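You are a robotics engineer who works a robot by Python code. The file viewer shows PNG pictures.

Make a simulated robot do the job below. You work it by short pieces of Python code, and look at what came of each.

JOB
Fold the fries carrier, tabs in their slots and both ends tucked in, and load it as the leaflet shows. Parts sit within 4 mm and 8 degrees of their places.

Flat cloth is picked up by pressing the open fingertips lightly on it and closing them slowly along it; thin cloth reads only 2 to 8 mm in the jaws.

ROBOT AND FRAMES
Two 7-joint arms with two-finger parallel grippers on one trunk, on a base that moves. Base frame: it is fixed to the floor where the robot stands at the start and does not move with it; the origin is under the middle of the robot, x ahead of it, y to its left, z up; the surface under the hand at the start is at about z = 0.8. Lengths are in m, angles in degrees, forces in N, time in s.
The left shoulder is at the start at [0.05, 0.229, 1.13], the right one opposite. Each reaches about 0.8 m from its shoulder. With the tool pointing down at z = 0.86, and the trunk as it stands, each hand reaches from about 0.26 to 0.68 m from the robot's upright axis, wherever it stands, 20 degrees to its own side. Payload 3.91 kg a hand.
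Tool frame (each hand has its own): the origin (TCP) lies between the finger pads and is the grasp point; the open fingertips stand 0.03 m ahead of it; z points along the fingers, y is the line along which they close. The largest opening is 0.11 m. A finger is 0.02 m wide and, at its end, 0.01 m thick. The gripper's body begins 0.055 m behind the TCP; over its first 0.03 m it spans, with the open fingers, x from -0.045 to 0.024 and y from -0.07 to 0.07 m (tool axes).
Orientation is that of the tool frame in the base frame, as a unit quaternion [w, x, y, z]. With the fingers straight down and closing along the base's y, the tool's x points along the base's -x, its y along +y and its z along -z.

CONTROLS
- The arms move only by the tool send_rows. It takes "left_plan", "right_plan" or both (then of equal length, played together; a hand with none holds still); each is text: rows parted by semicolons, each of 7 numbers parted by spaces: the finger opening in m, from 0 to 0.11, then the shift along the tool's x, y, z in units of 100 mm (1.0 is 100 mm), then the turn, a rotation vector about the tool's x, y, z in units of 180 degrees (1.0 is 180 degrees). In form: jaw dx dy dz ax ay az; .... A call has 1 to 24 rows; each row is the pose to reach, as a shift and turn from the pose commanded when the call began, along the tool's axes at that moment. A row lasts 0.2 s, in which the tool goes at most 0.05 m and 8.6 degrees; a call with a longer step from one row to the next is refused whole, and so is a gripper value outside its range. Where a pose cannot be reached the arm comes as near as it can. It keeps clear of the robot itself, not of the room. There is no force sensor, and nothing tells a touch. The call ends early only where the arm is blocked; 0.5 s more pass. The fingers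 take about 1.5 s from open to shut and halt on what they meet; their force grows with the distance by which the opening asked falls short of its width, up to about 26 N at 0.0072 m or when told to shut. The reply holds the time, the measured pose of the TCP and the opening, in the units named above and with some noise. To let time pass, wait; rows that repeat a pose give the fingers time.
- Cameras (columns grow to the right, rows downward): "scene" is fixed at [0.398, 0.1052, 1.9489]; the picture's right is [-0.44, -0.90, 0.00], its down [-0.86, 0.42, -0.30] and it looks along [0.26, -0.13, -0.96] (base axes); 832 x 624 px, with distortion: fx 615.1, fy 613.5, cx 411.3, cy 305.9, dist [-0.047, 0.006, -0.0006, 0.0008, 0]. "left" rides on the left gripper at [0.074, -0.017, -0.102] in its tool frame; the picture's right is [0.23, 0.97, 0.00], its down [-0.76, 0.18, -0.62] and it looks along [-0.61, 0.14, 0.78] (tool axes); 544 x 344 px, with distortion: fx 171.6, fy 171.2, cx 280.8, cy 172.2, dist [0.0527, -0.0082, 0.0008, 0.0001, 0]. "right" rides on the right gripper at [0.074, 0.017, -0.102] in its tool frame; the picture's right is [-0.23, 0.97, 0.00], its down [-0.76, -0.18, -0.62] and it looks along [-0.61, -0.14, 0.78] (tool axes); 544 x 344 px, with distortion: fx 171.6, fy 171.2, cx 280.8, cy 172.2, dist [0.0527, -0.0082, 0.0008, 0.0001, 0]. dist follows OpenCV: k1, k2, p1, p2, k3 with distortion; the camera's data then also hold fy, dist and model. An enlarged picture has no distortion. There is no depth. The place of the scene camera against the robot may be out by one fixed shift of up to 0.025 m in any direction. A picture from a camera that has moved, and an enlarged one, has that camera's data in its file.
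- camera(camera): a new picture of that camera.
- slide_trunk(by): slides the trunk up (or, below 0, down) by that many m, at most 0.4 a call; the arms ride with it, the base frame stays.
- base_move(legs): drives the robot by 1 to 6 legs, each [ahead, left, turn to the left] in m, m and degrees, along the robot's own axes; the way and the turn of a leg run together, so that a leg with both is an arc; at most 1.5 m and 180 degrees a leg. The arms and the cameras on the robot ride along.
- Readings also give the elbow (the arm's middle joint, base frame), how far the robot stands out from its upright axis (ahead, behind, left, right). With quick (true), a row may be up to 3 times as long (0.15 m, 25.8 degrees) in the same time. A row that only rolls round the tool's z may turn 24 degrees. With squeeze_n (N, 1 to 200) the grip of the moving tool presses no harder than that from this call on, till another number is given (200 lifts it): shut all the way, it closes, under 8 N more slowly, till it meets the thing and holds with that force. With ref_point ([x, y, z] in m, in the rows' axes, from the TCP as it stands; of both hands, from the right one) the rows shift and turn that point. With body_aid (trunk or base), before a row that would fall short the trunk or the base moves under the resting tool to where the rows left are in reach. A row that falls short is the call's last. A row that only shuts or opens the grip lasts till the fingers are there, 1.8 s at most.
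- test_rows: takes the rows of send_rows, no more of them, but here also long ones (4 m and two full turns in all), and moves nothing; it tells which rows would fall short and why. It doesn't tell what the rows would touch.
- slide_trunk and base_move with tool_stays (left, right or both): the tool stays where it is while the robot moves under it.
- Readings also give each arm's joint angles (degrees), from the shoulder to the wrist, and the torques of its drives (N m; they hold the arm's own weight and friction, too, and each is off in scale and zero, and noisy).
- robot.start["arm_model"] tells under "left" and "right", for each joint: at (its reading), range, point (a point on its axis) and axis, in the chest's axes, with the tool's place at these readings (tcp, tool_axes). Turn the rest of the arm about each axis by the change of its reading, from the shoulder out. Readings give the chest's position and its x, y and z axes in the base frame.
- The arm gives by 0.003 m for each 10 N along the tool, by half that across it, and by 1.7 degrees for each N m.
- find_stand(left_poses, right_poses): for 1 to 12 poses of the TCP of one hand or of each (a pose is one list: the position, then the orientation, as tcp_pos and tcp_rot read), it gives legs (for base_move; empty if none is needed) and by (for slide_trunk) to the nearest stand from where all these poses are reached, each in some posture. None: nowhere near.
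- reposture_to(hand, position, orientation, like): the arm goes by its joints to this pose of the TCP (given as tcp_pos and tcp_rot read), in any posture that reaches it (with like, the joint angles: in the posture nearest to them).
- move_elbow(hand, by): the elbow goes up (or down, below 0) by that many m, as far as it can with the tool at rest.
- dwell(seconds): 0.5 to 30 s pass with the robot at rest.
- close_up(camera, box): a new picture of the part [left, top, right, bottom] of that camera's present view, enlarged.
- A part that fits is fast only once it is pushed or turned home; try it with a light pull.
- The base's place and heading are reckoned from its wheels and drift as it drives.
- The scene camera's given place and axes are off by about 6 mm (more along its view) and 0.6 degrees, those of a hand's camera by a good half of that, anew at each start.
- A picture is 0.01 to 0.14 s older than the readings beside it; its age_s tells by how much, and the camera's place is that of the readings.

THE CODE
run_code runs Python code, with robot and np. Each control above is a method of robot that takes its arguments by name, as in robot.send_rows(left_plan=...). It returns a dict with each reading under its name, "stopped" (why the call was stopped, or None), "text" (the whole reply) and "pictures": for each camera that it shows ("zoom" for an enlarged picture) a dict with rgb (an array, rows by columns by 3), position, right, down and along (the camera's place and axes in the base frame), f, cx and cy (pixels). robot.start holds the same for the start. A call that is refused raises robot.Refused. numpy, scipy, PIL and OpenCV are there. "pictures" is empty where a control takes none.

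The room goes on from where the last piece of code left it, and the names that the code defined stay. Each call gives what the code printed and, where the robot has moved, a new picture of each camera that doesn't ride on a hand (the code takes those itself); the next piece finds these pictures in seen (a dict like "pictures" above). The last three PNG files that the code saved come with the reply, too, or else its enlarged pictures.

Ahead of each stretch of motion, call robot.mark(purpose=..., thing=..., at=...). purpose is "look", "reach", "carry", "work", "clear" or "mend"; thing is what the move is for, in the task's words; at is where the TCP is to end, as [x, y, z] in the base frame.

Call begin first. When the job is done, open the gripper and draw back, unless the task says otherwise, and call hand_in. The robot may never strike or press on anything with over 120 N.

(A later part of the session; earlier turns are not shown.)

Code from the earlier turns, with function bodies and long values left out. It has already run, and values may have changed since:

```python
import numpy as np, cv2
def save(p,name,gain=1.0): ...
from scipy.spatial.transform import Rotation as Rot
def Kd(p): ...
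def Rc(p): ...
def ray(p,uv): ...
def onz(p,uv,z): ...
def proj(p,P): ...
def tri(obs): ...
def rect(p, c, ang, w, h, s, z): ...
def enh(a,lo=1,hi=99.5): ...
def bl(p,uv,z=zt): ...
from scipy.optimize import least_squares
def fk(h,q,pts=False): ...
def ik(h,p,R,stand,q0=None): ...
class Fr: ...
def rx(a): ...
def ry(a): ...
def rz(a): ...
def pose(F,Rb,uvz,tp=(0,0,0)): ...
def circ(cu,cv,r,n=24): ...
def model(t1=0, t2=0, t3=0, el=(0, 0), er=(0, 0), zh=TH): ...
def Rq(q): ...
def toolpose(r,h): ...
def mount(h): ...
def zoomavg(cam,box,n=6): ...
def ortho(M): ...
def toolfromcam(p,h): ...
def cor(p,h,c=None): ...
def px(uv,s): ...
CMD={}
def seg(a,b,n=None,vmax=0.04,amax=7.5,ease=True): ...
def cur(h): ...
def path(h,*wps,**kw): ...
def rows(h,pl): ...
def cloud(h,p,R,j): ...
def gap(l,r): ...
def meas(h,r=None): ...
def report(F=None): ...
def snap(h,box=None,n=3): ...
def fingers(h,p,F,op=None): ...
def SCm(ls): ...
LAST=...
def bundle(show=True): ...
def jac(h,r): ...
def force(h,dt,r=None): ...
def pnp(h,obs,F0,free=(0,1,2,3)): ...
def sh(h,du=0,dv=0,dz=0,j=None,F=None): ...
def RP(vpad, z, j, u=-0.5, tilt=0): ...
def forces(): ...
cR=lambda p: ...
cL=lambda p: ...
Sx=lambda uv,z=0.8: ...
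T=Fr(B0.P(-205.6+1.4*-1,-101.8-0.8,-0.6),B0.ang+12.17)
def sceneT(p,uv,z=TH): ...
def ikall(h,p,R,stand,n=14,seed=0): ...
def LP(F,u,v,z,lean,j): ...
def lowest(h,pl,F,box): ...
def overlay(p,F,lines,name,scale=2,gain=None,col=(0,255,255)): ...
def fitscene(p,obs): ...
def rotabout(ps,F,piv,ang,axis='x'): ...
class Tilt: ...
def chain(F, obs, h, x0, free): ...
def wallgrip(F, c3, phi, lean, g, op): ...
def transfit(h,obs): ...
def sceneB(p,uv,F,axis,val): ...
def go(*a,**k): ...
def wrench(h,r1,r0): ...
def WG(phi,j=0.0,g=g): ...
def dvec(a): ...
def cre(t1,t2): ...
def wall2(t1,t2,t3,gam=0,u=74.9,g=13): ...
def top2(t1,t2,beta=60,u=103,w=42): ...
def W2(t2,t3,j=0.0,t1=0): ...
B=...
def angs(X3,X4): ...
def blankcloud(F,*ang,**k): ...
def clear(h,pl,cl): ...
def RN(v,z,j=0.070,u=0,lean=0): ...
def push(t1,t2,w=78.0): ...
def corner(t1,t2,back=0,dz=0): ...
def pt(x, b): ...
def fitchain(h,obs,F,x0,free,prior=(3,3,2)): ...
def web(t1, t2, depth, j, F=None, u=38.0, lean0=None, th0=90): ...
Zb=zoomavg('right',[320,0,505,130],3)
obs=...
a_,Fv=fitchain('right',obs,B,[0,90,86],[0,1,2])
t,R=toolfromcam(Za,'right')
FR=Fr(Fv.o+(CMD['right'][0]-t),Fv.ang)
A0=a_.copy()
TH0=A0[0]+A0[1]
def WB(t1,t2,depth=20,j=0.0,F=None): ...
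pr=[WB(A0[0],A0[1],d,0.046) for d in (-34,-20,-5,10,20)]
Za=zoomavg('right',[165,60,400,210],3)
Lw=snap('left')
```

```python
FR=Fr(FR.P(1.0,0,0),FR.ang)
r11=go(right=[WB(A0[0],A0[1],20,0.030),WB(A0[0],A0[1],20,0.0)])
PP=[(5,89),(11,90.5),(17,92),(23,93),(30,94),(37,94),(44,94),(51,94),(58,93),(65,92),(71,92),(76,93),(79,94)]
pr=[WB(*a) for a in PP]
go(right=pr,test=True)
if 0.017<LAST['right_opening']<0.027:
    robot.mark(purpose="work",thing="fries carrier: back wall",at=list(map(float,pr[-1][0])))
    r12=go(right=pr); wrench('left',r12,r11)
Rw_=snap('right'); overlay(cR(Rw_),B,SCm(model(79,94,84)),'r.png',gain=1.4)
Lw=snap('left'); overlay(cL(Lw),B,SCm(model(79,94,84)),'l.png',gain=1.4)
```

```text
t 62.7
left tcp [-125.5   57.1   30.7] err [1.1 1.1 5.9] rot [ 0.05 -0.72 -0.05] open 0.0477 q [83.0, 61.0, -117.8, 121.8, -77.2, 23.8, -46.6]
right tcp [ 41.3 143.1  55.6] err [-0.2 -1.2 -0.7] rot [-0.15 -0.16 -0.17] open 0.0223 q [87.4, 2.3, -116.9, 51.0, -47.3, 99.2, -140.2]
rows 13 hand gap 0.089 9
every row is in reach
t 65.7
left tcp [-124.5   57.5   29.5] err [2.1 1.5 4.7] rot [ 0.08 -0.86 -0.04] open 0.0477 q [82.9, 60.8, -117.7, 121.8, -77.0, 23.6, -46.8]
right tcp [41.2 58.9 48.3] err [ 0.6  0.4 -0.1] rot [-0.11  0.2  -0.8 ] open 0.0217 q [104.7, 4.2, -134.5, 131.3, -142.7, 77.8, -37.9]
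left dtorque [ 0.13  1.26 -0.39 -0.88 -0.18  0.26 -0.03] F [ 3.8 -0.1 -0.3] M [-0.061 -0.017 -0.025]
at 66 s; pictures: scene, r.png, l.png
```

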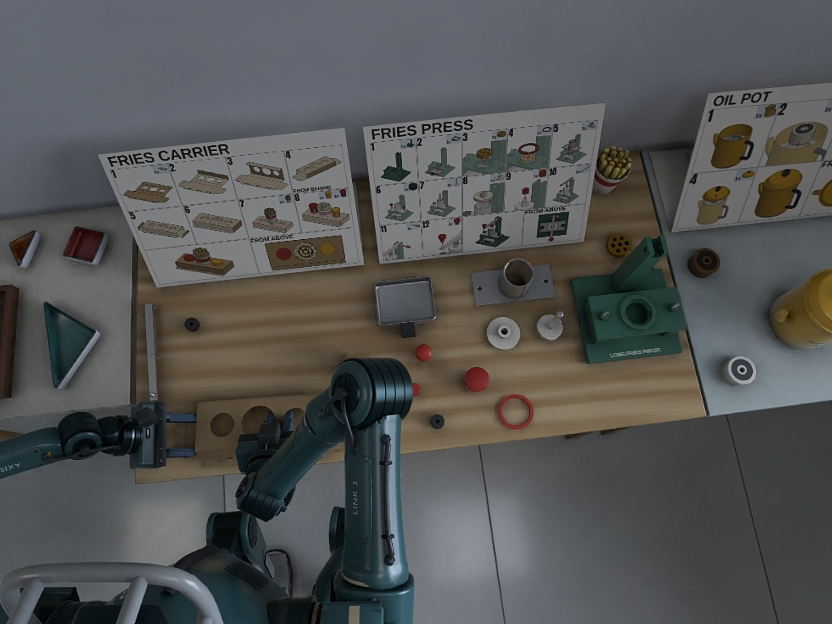

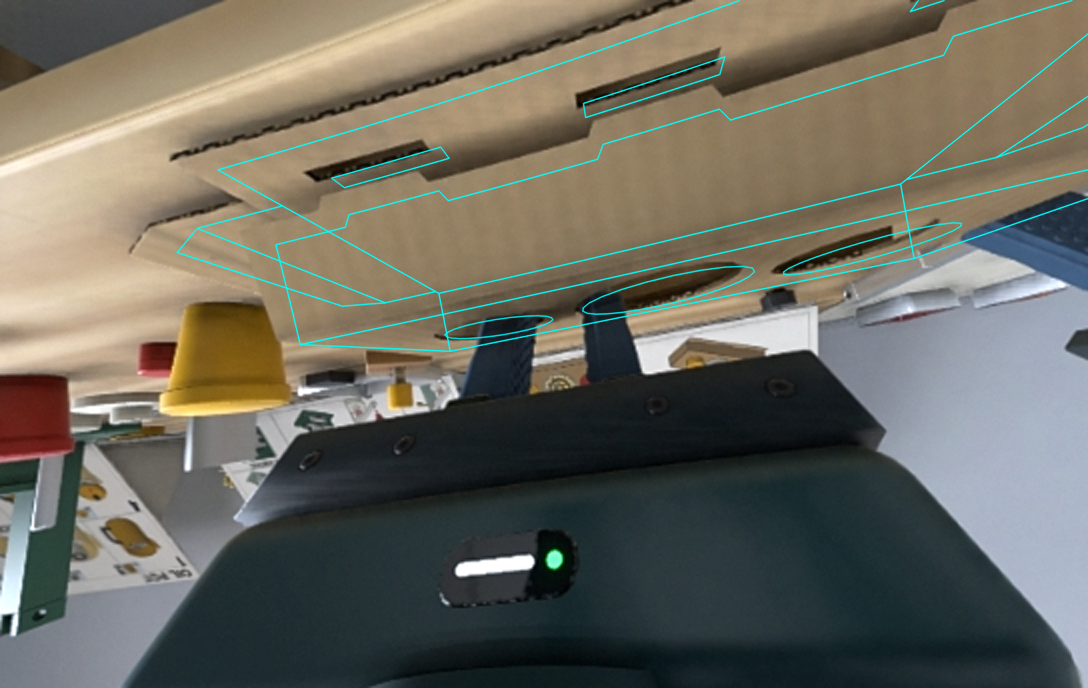

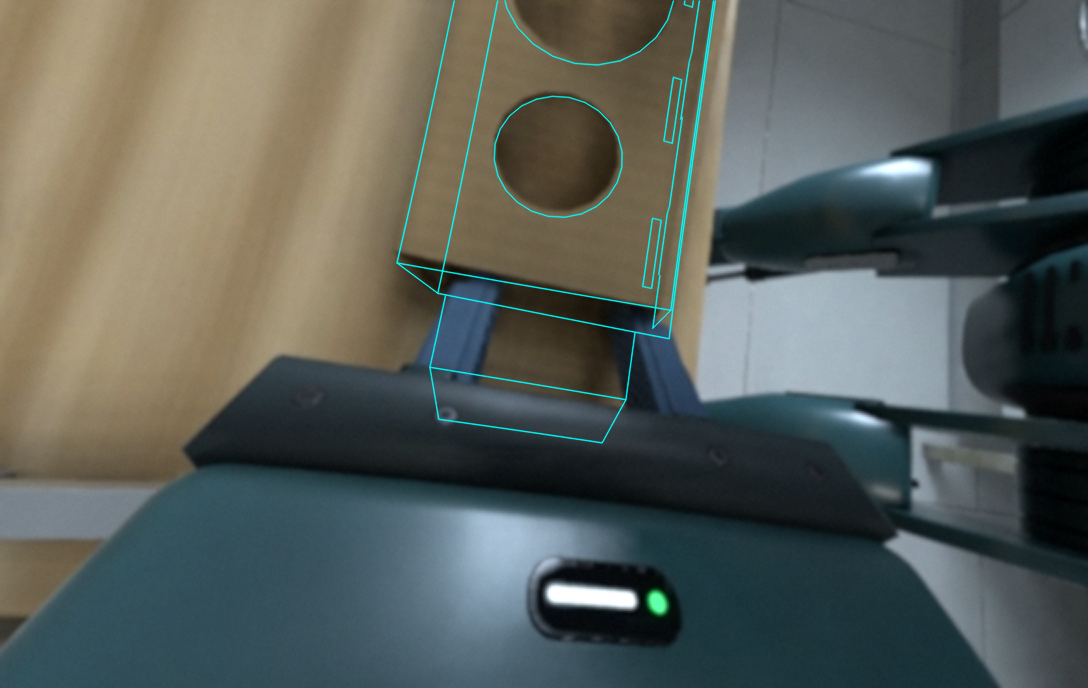

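```python
Za=zoomavg('right',[75,40,245,180],3); overlay(cR(Za),B,[],'a0.png')
Zb=zoomavg('right',[270,0,400,85],3); overlay(cR(Zb),B,[],'a1.png')
Zl=zoomavg('left',[190,90,360,190],3); overlay(cL(Zl),B,[],'a2.png')
```

```text
at 66 s; pictures: a0.png, a1.png, a2.png
```

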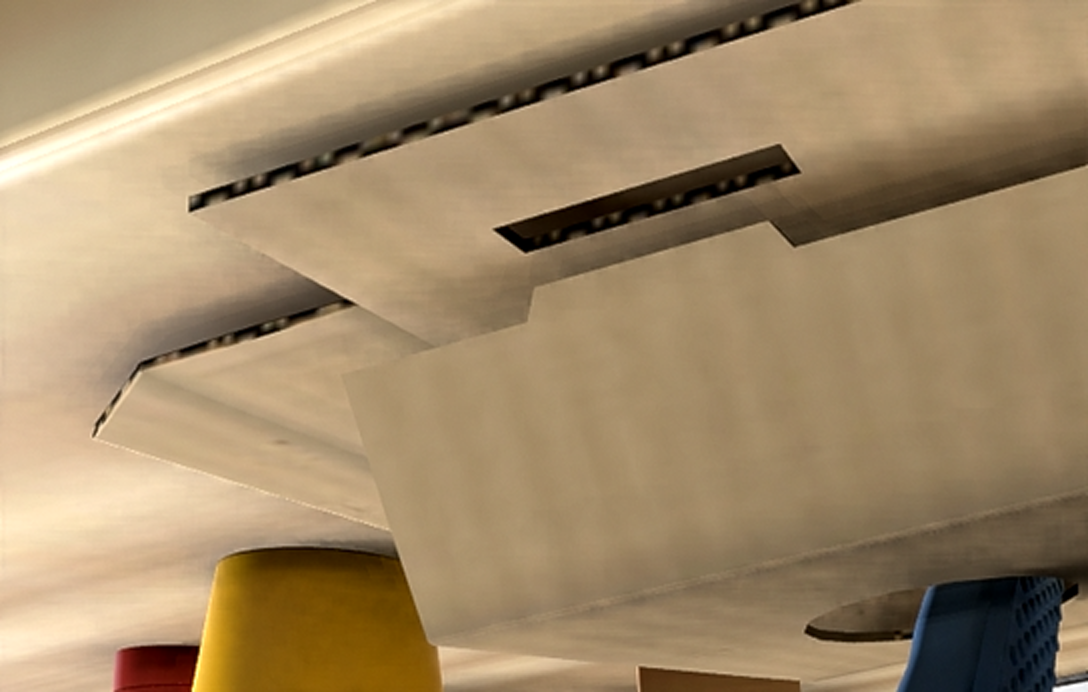

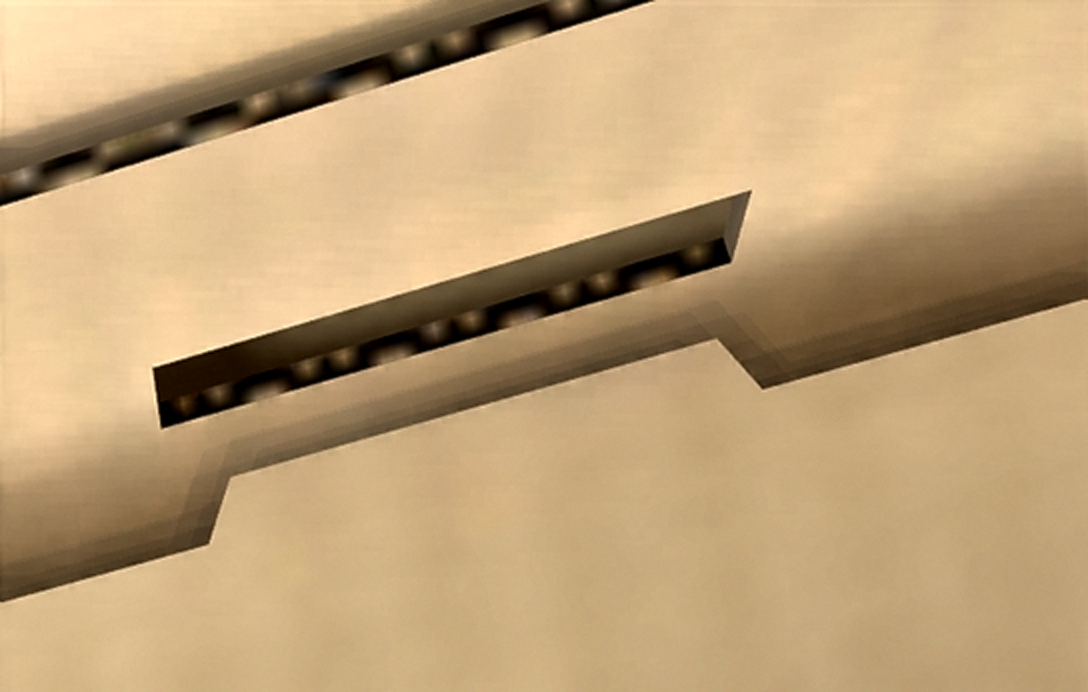

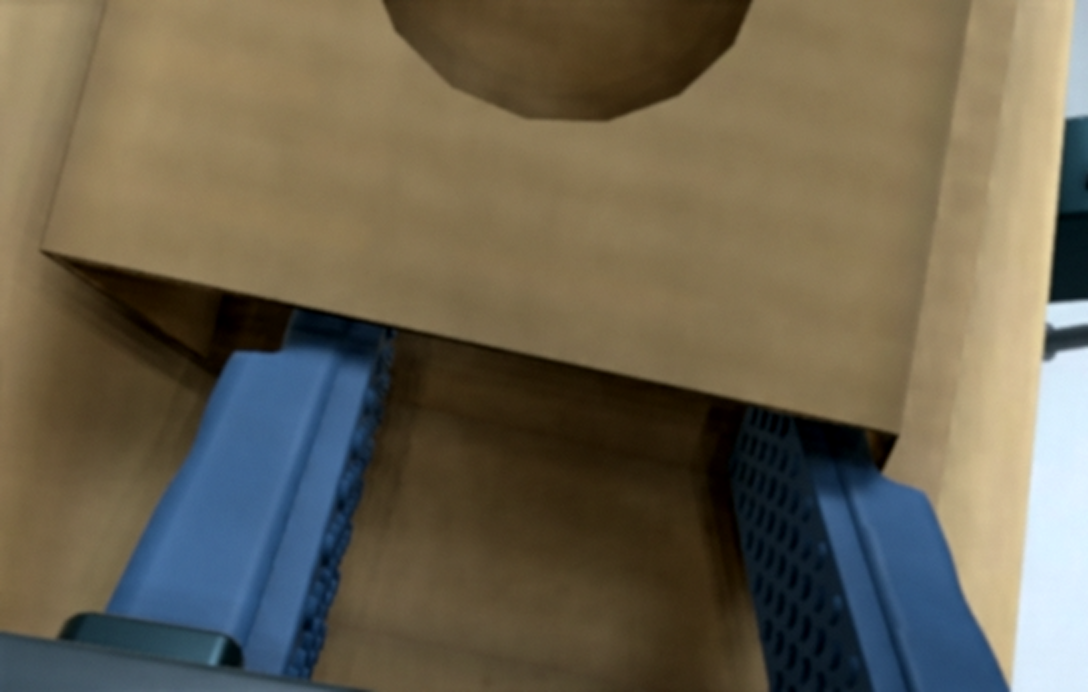

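```python
class F6:
    def __init__(s,o,M): s.o=o; s.M=M; s.ang=np.degrees(np.arctan2(M[1,1],M[0,1]))
    P=Fr.P; inv=Fr.inv
def fit6(obs,F,x0,free,ptf=None,prior=(4,4,4,3,3,3),show=True):
    ptf=ptf or pt
    def mk(y): x=np.array(x0,float); x[list(free)]+=y[6:]; return x
    def fr(y): return F6(F.P(*y[:3]),F.M@Rot.from_rotvec(np.radians(y[3:6])).as_matrix())
    def f(y):
        G=fr(y); x=mk(y)
        r=[(proj(cor(p,p['cam']),G.P(*ptf(x,b)))[0]-uv)/p['f']/(0.002 if p['cam']=='right' else 0.006) for p,uv,b in obs]
        return np.concatenate(r+[y[:6]/np.array(prior)])
    s=least_squares(f,np.zeros(6+len(free)))
    if show: print('res',np.round(s.fun,1),'\nsd',np.round(np.sqrt(np.diag(np.linalg.inv(s.jac.T@s.jac))),2),'\nshift',np.round(s.x[:6],1))
    return mk(s.x),fr(s.x)
obs=[(Za,px(a,2),b) for a,b in [((189,212),(0,113,0)),((492,230),(0,91,11.6)),((525,253),(0,91,16)),((780,144),(0,57,11.6)),((801,173),(0,57,16)),((92,437),(0,164,24.6)),((140,372),(0,144,16.6)),((343,375),(3,113,30.6)),((429,643),(3,113,0)),((535,287),(3,88,33.8)),((768,221),(3,60,33.8)),((527,321),(3,90,30.6)),((794,247),(3,58,30.6))]]
obs+=[(Zb,px(a,2),b) for a,b in [((153,368),(0,17,11.6)),((162,428),(0,17,16)),((751,190),(0,-17,11.6)),((731,263),(0,-17,16)),((231,476),(3,14,33.8)),((717,339),(3,-14,33.8)),((208,543),(3,16,30.6)),((764,388),(3,-16,30.6))]]
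obsL=[(Zl,px(a,2),b) for a,b in [((42,250),(2,-113,0)),((897,435),(3,-113,0))]]
for ZH in (1.6,0.8):
    a_,Fv=fit6(obs+obsL,B,[79,94,84],[0,1,2]); print(ZH,a_,'tab',pt(a_,(3,0,33.8)),pt(a_,(3,0,33.8,1)))
print('base corners z',[np.round(B.inv(Fv.P(u,v,0)),1) for u,v in((114,0),(-114,0),(114,105),(-114,105))])
```

```text
res [ 0.8  1.9 -0.9  0.1 -0.5  0.8  0.1 -0.2  0.7 -0.  -0.1 -1.   0.6 -0.7  0.5 -0.2 -1.7 -2.3 -1.1  1.2  1.5 -0.  -1.   1.4  1.3  0.1 -0.3 -0.3 -0.5
  0.1  0.5 -0.7  0.  -0.6 -1.   0.7  0.9 -0.7 -0.8  0.4  0.7 -0.5 -2.5 -1.1 -1.8  0.1  0.3 -1.1  0.4 -0.3 -0.5 -0.7] 
sd [0.06 0.14 0.18 0.51 0.07 0.07 0.69 0.7  0.62] 
shift [ 1.2 -4.3  1.5 -1.  -1.4 -2.1]
1.6 [ 72.4968 103.3282  77.8275] tab [ 0.     13.6367  8.5098] [ 0.     15.172   8.0595]
res [ 0.8  1.2 -0.9 -0.  -0.5  0.9  0.1 -0.2  0.7  0.1 -0.2 -0.6  0.5 -0.6  0.5 -0.3 -1.3 -2.4 -1.2  1.2  1.5 -0.1 -1.   1.4  1.3  0.1 -0.3 -0.3 -0.5
  0.3  0.4 -0.6  0.  -0.4 -1.   0.7  0.9 -0.6 -0.7  0.5  0.6 -0.5 -1.3 -0.6 -1.9  0.   0.3 -1.1  0.3 -0.1 -0.5 -0.7] 
sd [0.06 0.14 0.18 0.51 0.07 0.07 0.69 0.7  0.62] 
shift [ 1.2 -4.3  1.3 -0.4 -1.4 -2.1]
0.8 [ 73.096  102.2391  77.5677] tab [ 0.     13.6973  8.5092] [ 0.     15.2265  8.0388]
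base corners z [array([115.1,  -8.4,   4.1]), array([-112.7,   -0.1,   -1.5]), array([119. ,  96.5,   3.5]), array([-108.8,  104.8,   -2.1])]
at 66 s; pictures: none, as the robot has not moved
```

```python
pl=[LP(B,-112.5,56,-3.5,49,0.048),LP(B,-112.5,56,-3.5,53,0.048)]
go(pl,test=True)
robot.mark(purpose="work",thing="fries carrier: tabs",at=list(map(float,pl[-1][0])))
r13=go(pl); wrench('right',r13,r12)
Za=zoomavg('right',[75,40,245,180],3); overlay(cR(Za),B,[],'a0.png')
Zb=zoomavg('right',[270,0,400,85],3); overlay(cR(Zb),B,[],'a1.png')
Zl=zoomavg('left',[190,80,360,190],3); overlay(cL(Zl),B,[],'a2.png')
```

```text
rows 2 hand gap 0.095 0
every row is in reach
t 66.6
left tcp [-129.8   58.6   26.6] err [0.6 2.6 4.1] rot [-0.16 -0.89  0.  ] open 0.0477 q [71.2, 64.4, -107.8, 118.6, -58.6, 23.7, -70.0]
right tcp [41.3 58.6 48.3] err [ 0.7  0.1 -0.1] rot [-0.11  0.2  -0.8 ] open 0.0217 q [104.7, 4.2, -134.5, 131.3, -142.7, 77.9, -37.9]
right dtorque [-0.25  0.37  0.25  0.23 -0.22 -0.21 -0.04] F [-1.4 -0.3 -0.1] M [ 0.192 -0.575 -0.315]
at 67 s; pictures: scene, a0.png, a1.png, a2.png
```

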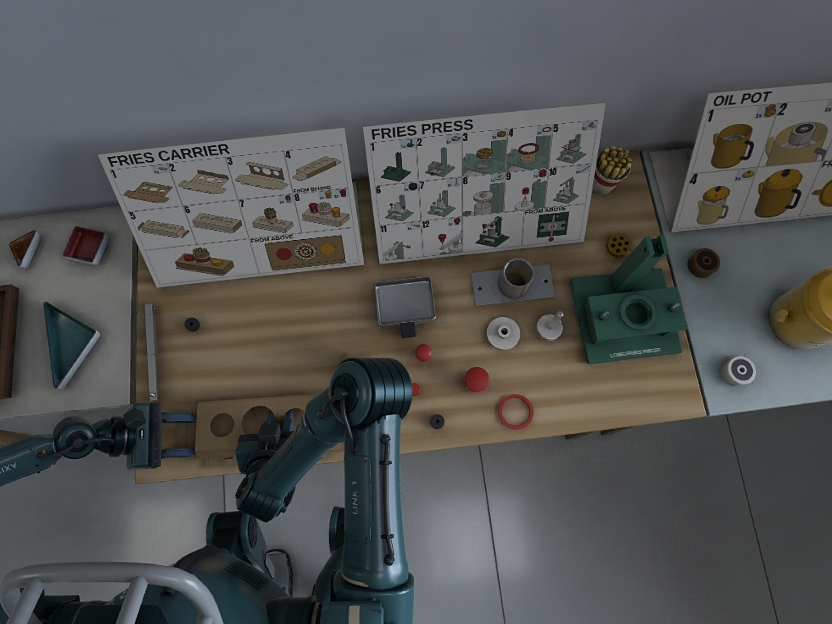

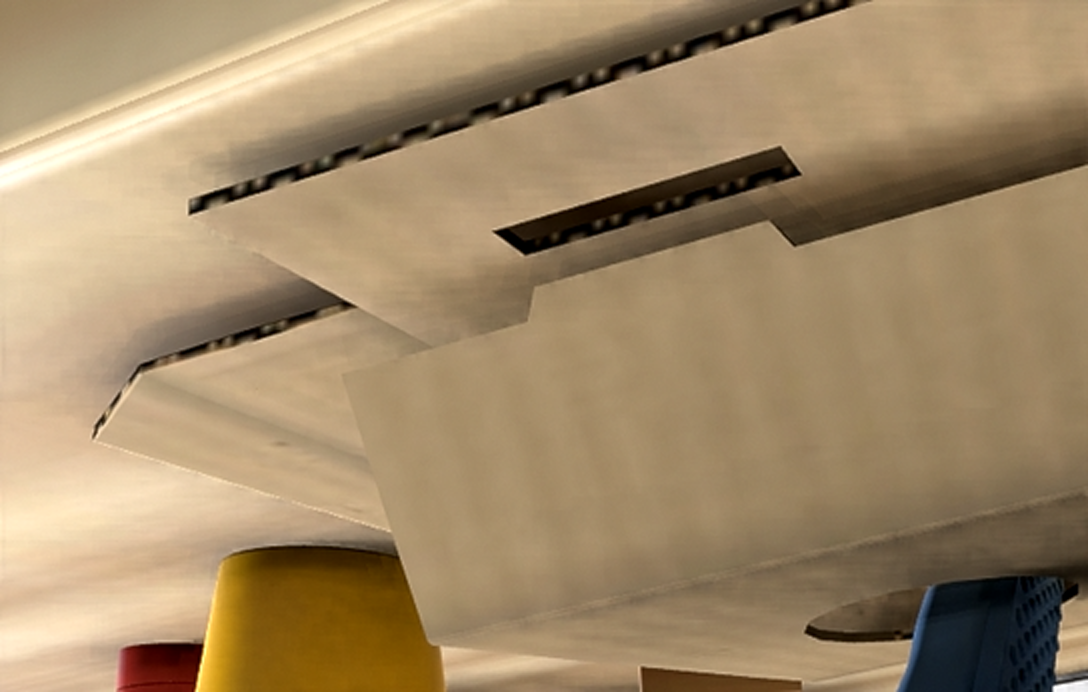

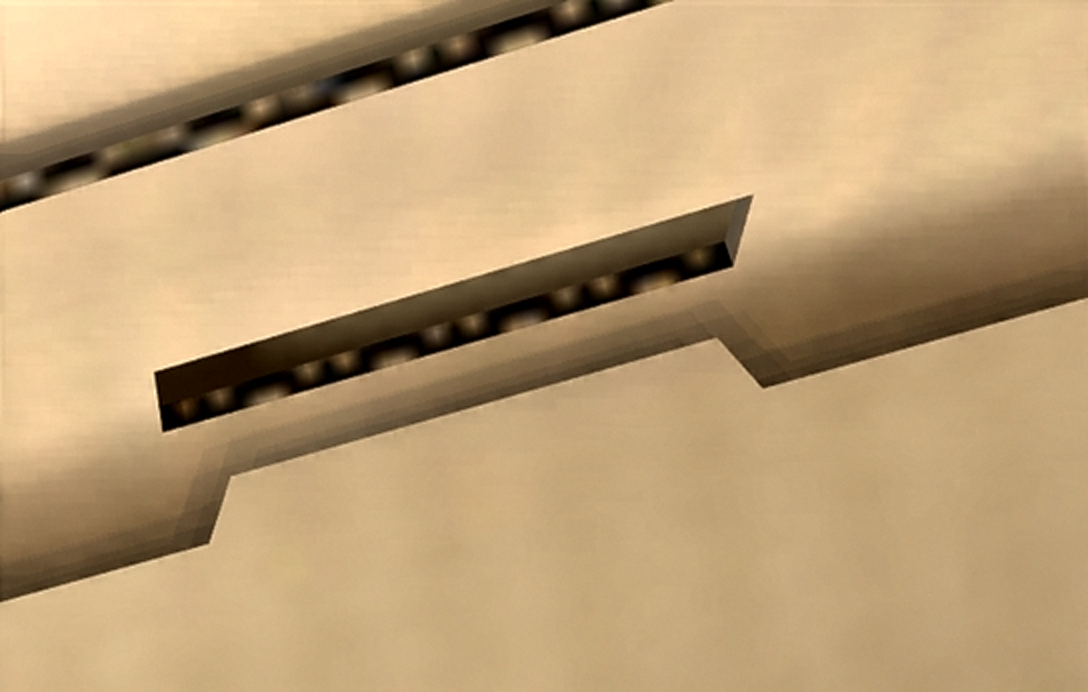

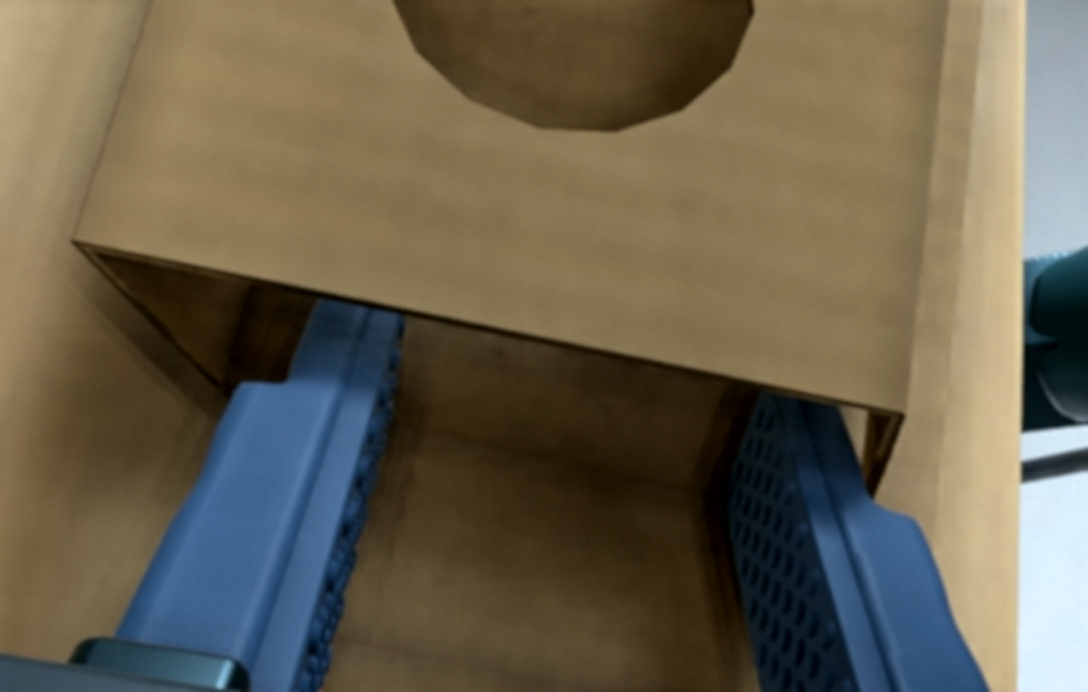

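```python
tabW=Fv.P(*((pt(a_,(3,39,33.8))+pt(a_,(3,39,33.8,1)))/2))+(CMD['right'][0]-toolfromcam(Za,'right')[0])
FT=Fr(tabW,Fv.ang); Rbase=cur('right')
def ins(delta,dv,dz):
    p,R,j=rotabout(Rbase,FT,(0,0,0),delta); return (p+FT.M@np.array([0,dv,dz])/1000,R,j)
r14=go(right=[ins(1.6,-0.3,-3.5),ins(3.2,-0.6,-7.0)])
def looktabs():
    global Za,Zb
    Za=zoomavg('right',[75,40,245,180],3); overlay(cR(Za),B,[],'a0.png')
    Zb=zoomavg('right',[270,0,400,85],3); overlay(cR(Zb),B,[],'a1.png')
looktabs()
```

```text
t 67.4
left tcp [-129.9   58.6   26.6] err [0.5 2.6 4.1] rot [-0.1  -0.63 -0.04] open 0.0477 q [71.3, 64.4, -107.9, 118.6, -58.8, 23.7, -69.8]
right tcp [41.5 55.9 45.1] err [1.  0.2 1.1] rot [ 0.19 -0.27 -0.91] open 0.0218 q [102.7, 2.0, -136.0, 131.3, -146.0, 82.6, -34.9]
at 67 s; pictures: scene, a0.png, a1.png
```

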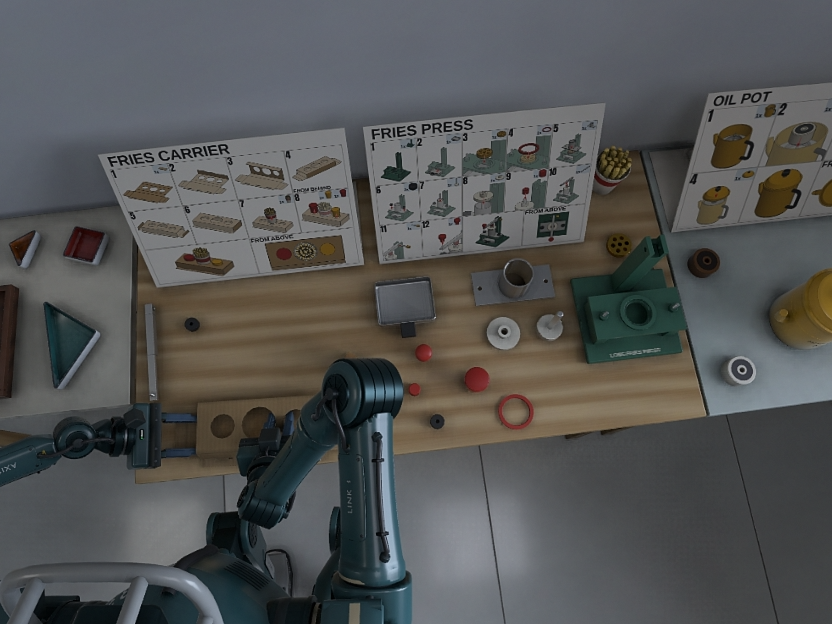

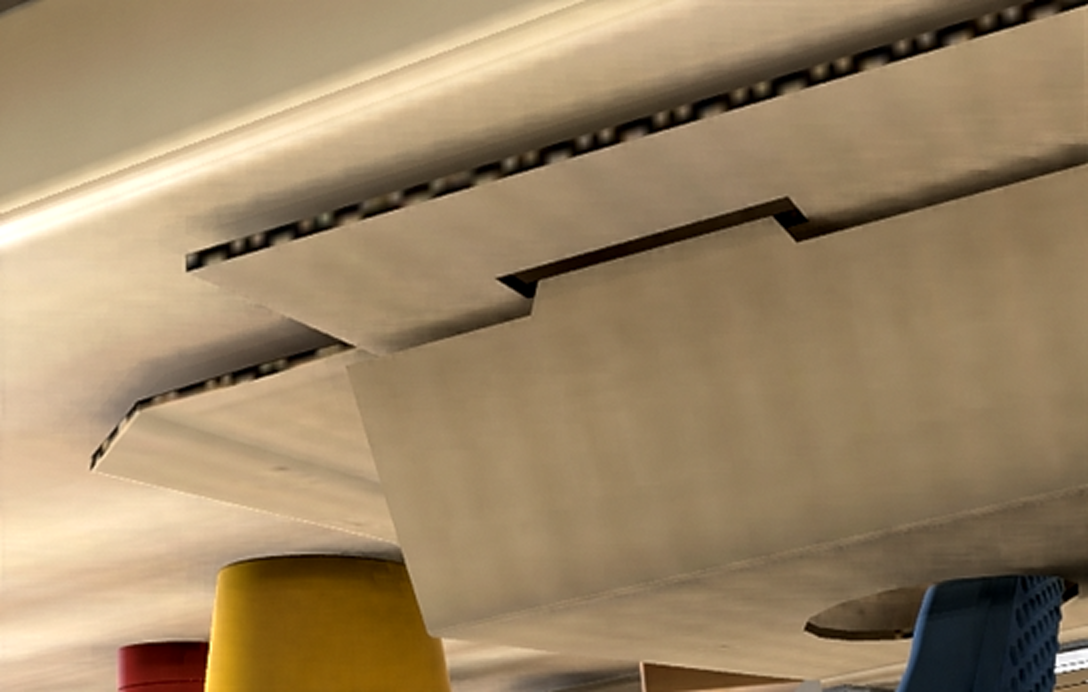

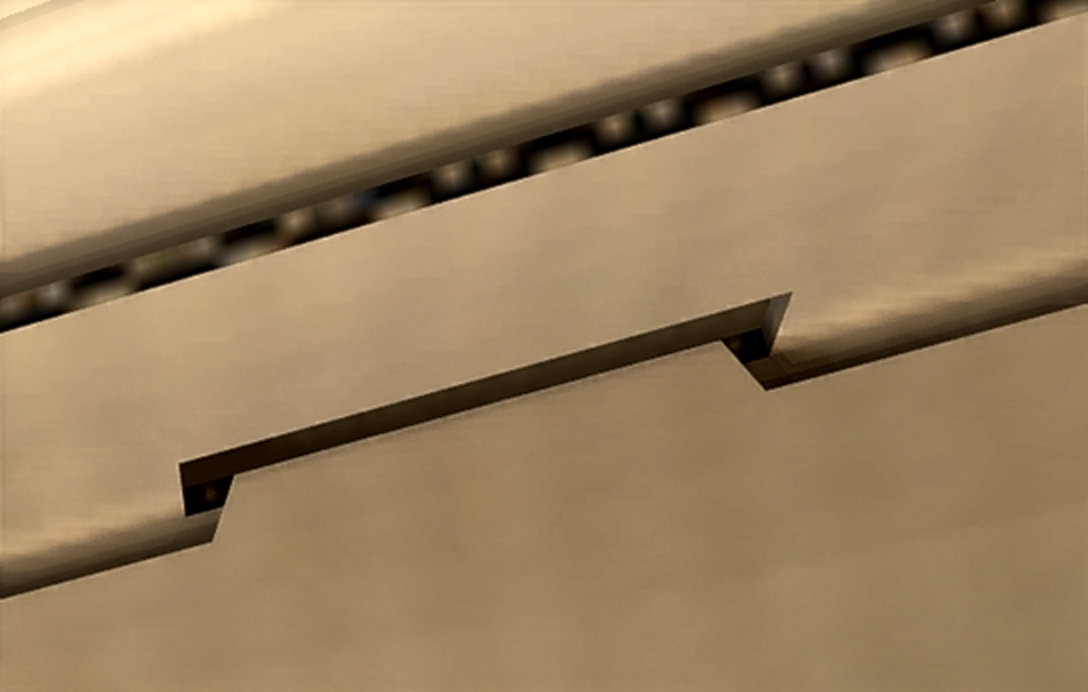

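```python
r15=go(right=[ins(4.6,-0.8,-10.0),ins(5.6,-0.8,-12.5)]); wrench('right',r15,r14)
looktabs()
Zl=zoomavg('left',[190,80,360,190],3); overlay(cL(Zl),B,[],'a2.png')
```

```text
t 68.0
left tcp [-129.7   58.8   26.9] err [0.7 2.8 4.4] rot [ 0.18 -0.76  0.17] open 0.0474 q [71.3, 64.5, -107.9, 118.7, -58.9, 23.6, -69.8]
right tcp [42.  54.1 40.9] err [1.5 0.2 0.4] rot [-1.09  0.59 -1.03] open 0.0217 q [101.7, 1.6, -136.7, 131.5, -147.7, 84.0, -33.4]
right dtorque [-1.46 -1.07 -0.37  0.82  0.11 -0.47 -0.27] F [1.4 2.6 3.5] M [-0.362  0.288 -0.111]
at 68 s; pictures: scene, a0.png, a1.png, a2.png
```

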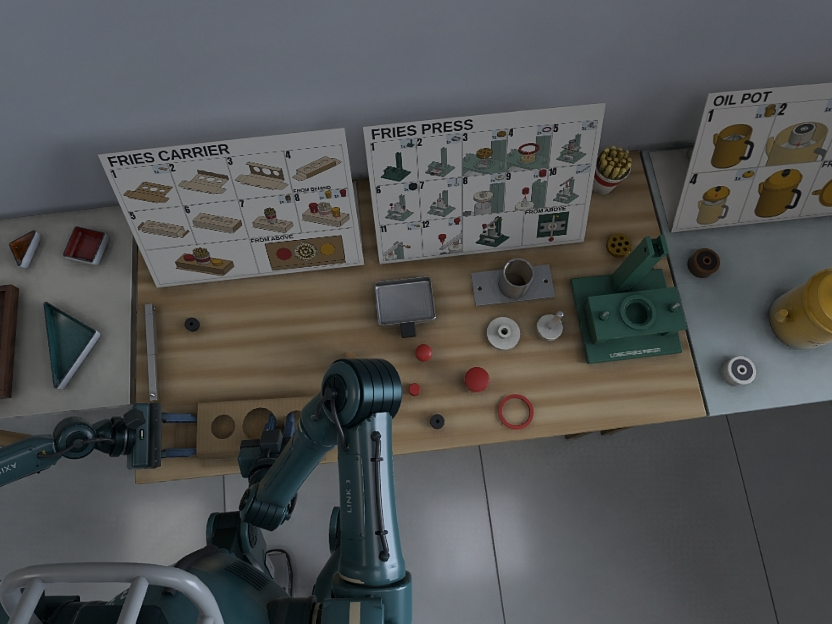

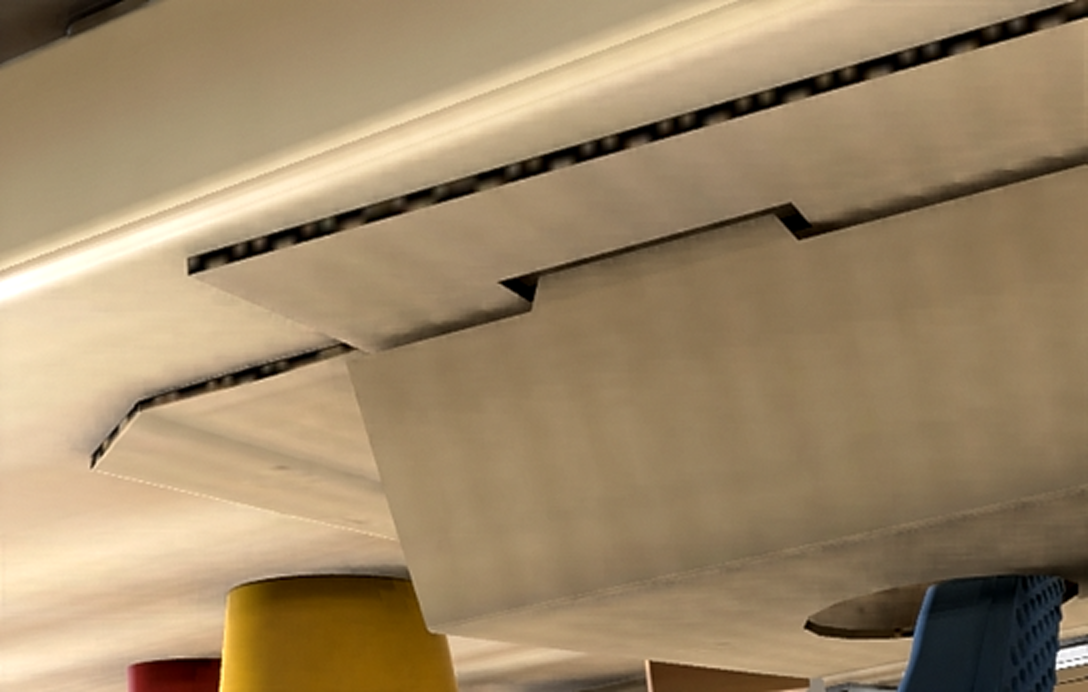

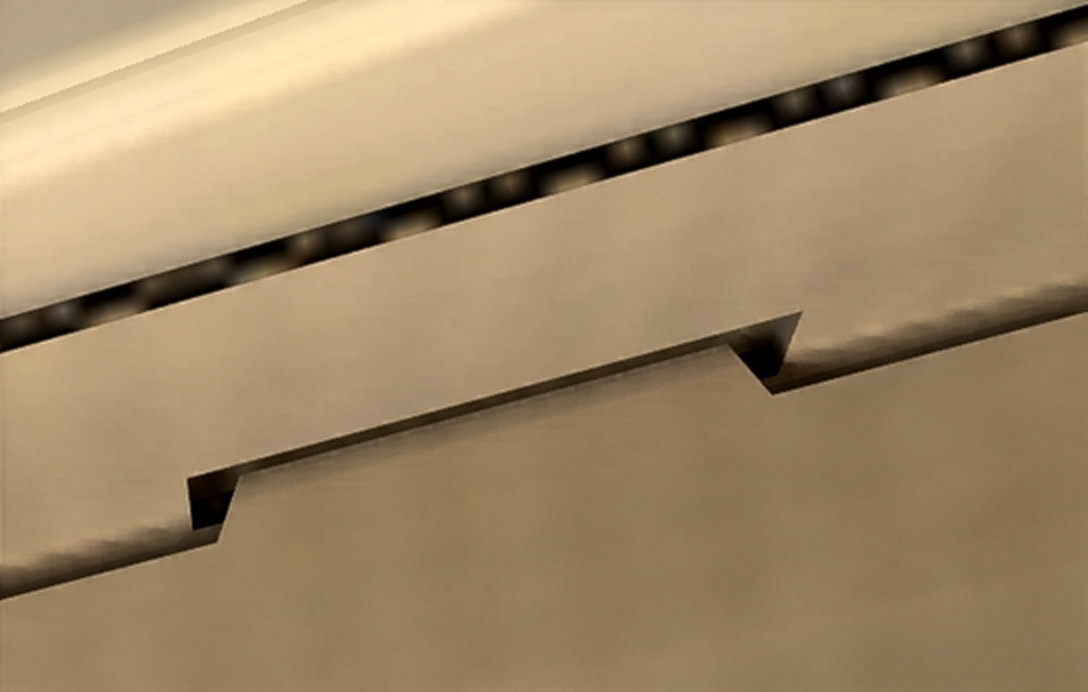

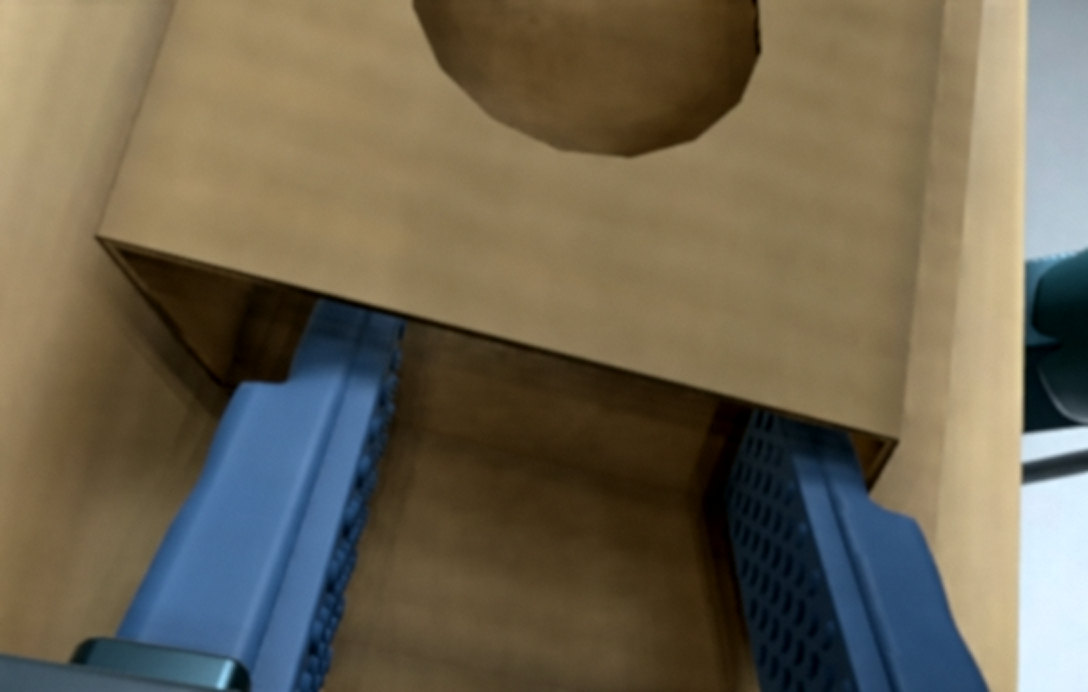

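```python
r16=go(right=[ins(5.6,-4.5,-12.3),ins(5.6,-9.0,-12.0)]); wrench('right',r16,r14)
looktabs()
Zl=zoomavg('left',[190,80,360,190],3); overlay(cL(Zl),B,[],'a2.png')
```

```text
t 68.8
left tcp [-129.5   58.4   26.8] err [0.9 2.4 4.3] rot [ 0.05 -0.86 -0.07] open 0.0477 q [71.1, 64.5, -107.7, 118.7, -58.6, 23.6, -70.2]
right tcp [42.8 49.3 42.7] err [2.6 3.6 1.7] rot [-0.99  0.56 -2.08] open 0.0217 q [100.9, 0.7, -136.2, 132.0, -146.9, 86.2, -32.1]
right dtorque [-1.97 -2.08 -1.07  2.64  0.21 -0.31 -0.52] F [-0.7  8.6  3.2] M [-1.272  0.437 -0.585]
at 69 s; pictures: scene, a0.png, a1.png, a2.png
```

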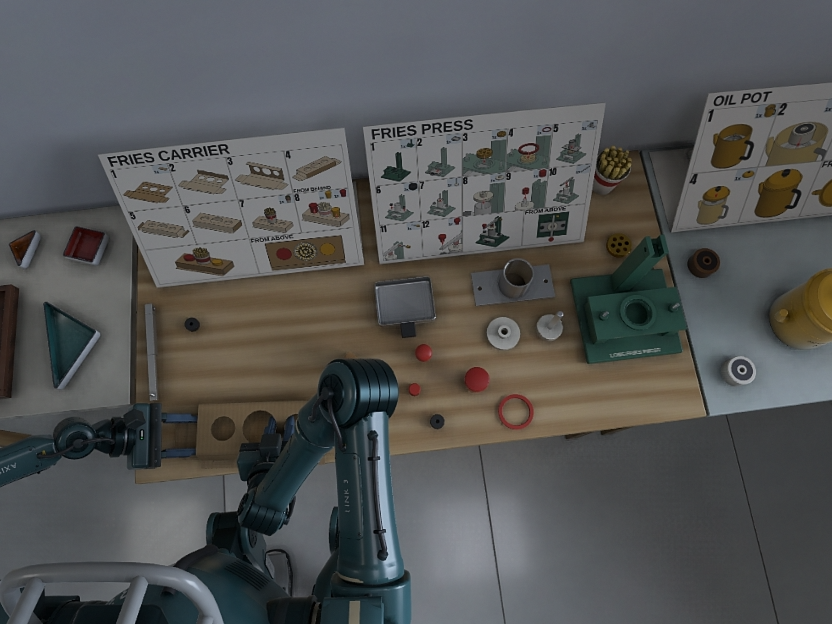

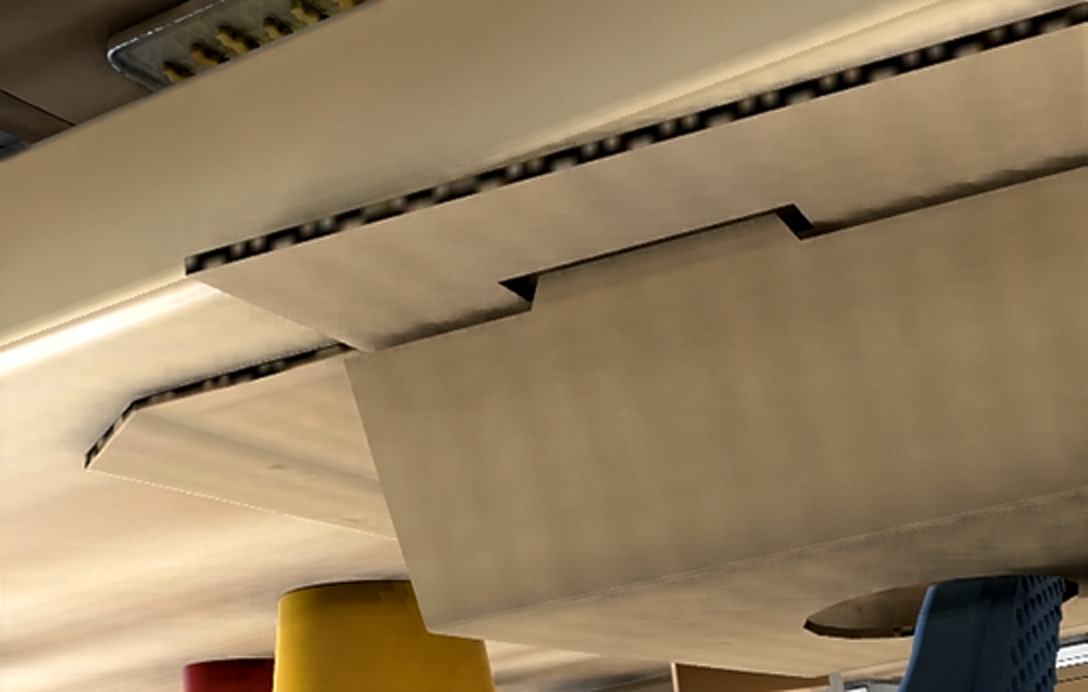

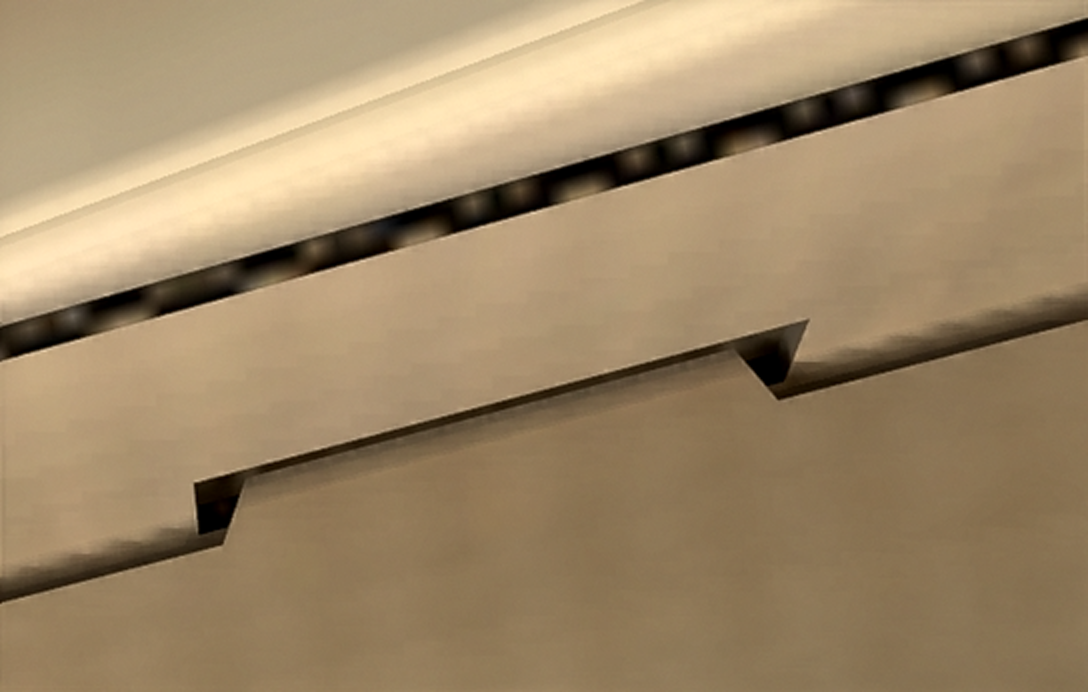

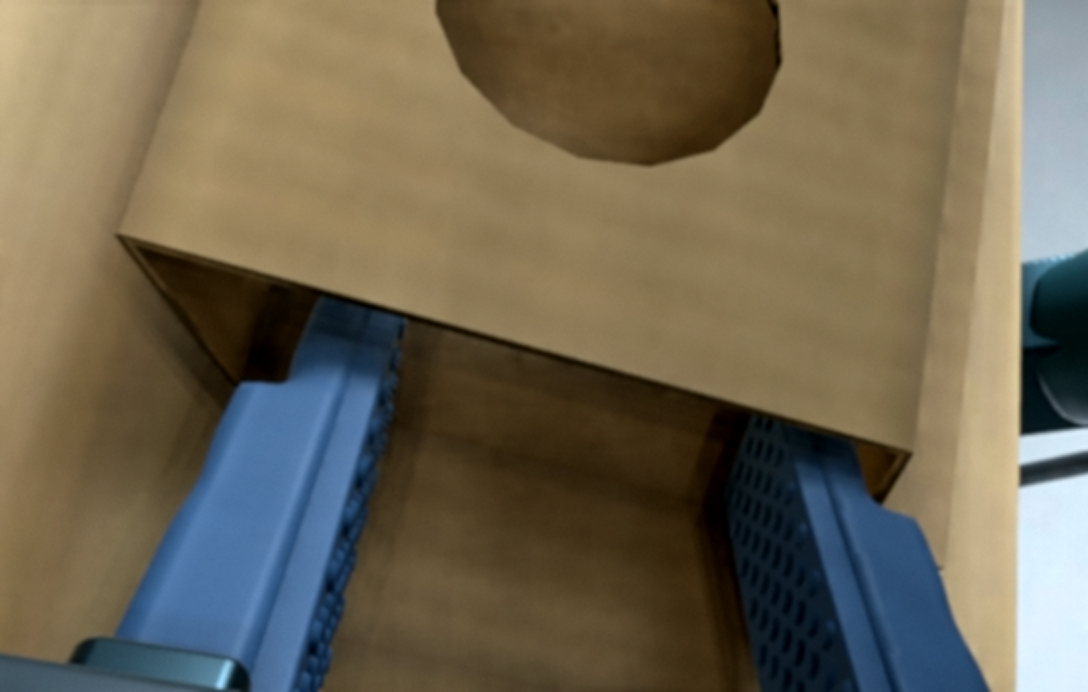

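```python
obs=[(Za,px(a,2),b) for a,b in [((185,275),(0,113,0)),((499,282),(0,91,11.6)),((531,303),(0,91,16)),((794,203),(0,57,11.6)),((815,231),(0,57,16)),((84,469),(0,164,24.6)),((133,409),(0,144,16.6)),((343,361),(3,113,30.6)),((426,631),(3,113,0)),((538,275),(3,88,33.8)),((778,211),(3,60,33.8)),((531,309),(3,90,30.6)),((802,239),(3,58,30.6))]]
obs+=[(Zb,px(a,2),b) for a,b in [((193,483),(0,17,11.6)),((199,534),(0,17,16)),((809,319),(0,-17,11.6)),((786,385),(0,-17,16)),((245,478),(3,14,33.8)),((736,350),(3,-14,33.8)),((223,544),(3,16,30.6)),((779,400),(3,-16,30.6))]]
a_,Fv=fit6(obs,B,[80,100,82],[0,1,2],prior=(9,9,4,3,3,5)); print(a_,'tab',pt(a_,(3,0,33.8)),pt(a_,(3,0,33.8,1)))
ZE=zoomavg('scene',[165,385,305,490],3); overlay(ZE,T,[],'a0.png',scale=1)
Rw_=snap('right'); overlay(cR(Rw_),Fv,SCm(model(*a_)),'r.png',gain=1.4)
Lw=snap('left'); overlay(cL(Lw),Fv,SCm(model(*a_)),'l.png',gain=1.4)
```

```text
res [ 1.6 -0.4 -1.7  0.5 -0.7  0.3  0.6  0.1  0.7 -1.4 -1.3 -0.6  0.4  1.2  1.  -0.9 -0.3 -2.7 -0.5  1.1 -0.2  1.2 -1.2  1.4  0.6  0.5  0.7 -0.1  0.4
  0.8  0.2  0.  -0.9 -0.5 -0.2  0.3  0.1 -0.6 -0.6  0.2  0.8 -0.5 -0.2 -1.1 -0.   0.4 -0.1 -0.8] 
sd [0.06 0.16 0.19 0.59 0.07 0.08 0.7  0.71 0.75] 
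shift [-1.6 -9.6 -0.2  1.1 -0.2 -4. ]
[ 75.2782 105.0039  75.7807] tab [ 0.     13.9477  0.4262] [ 0.     15.5006  0.0408]
at 69 s; pictures: a0.png, r.png, l.png
```

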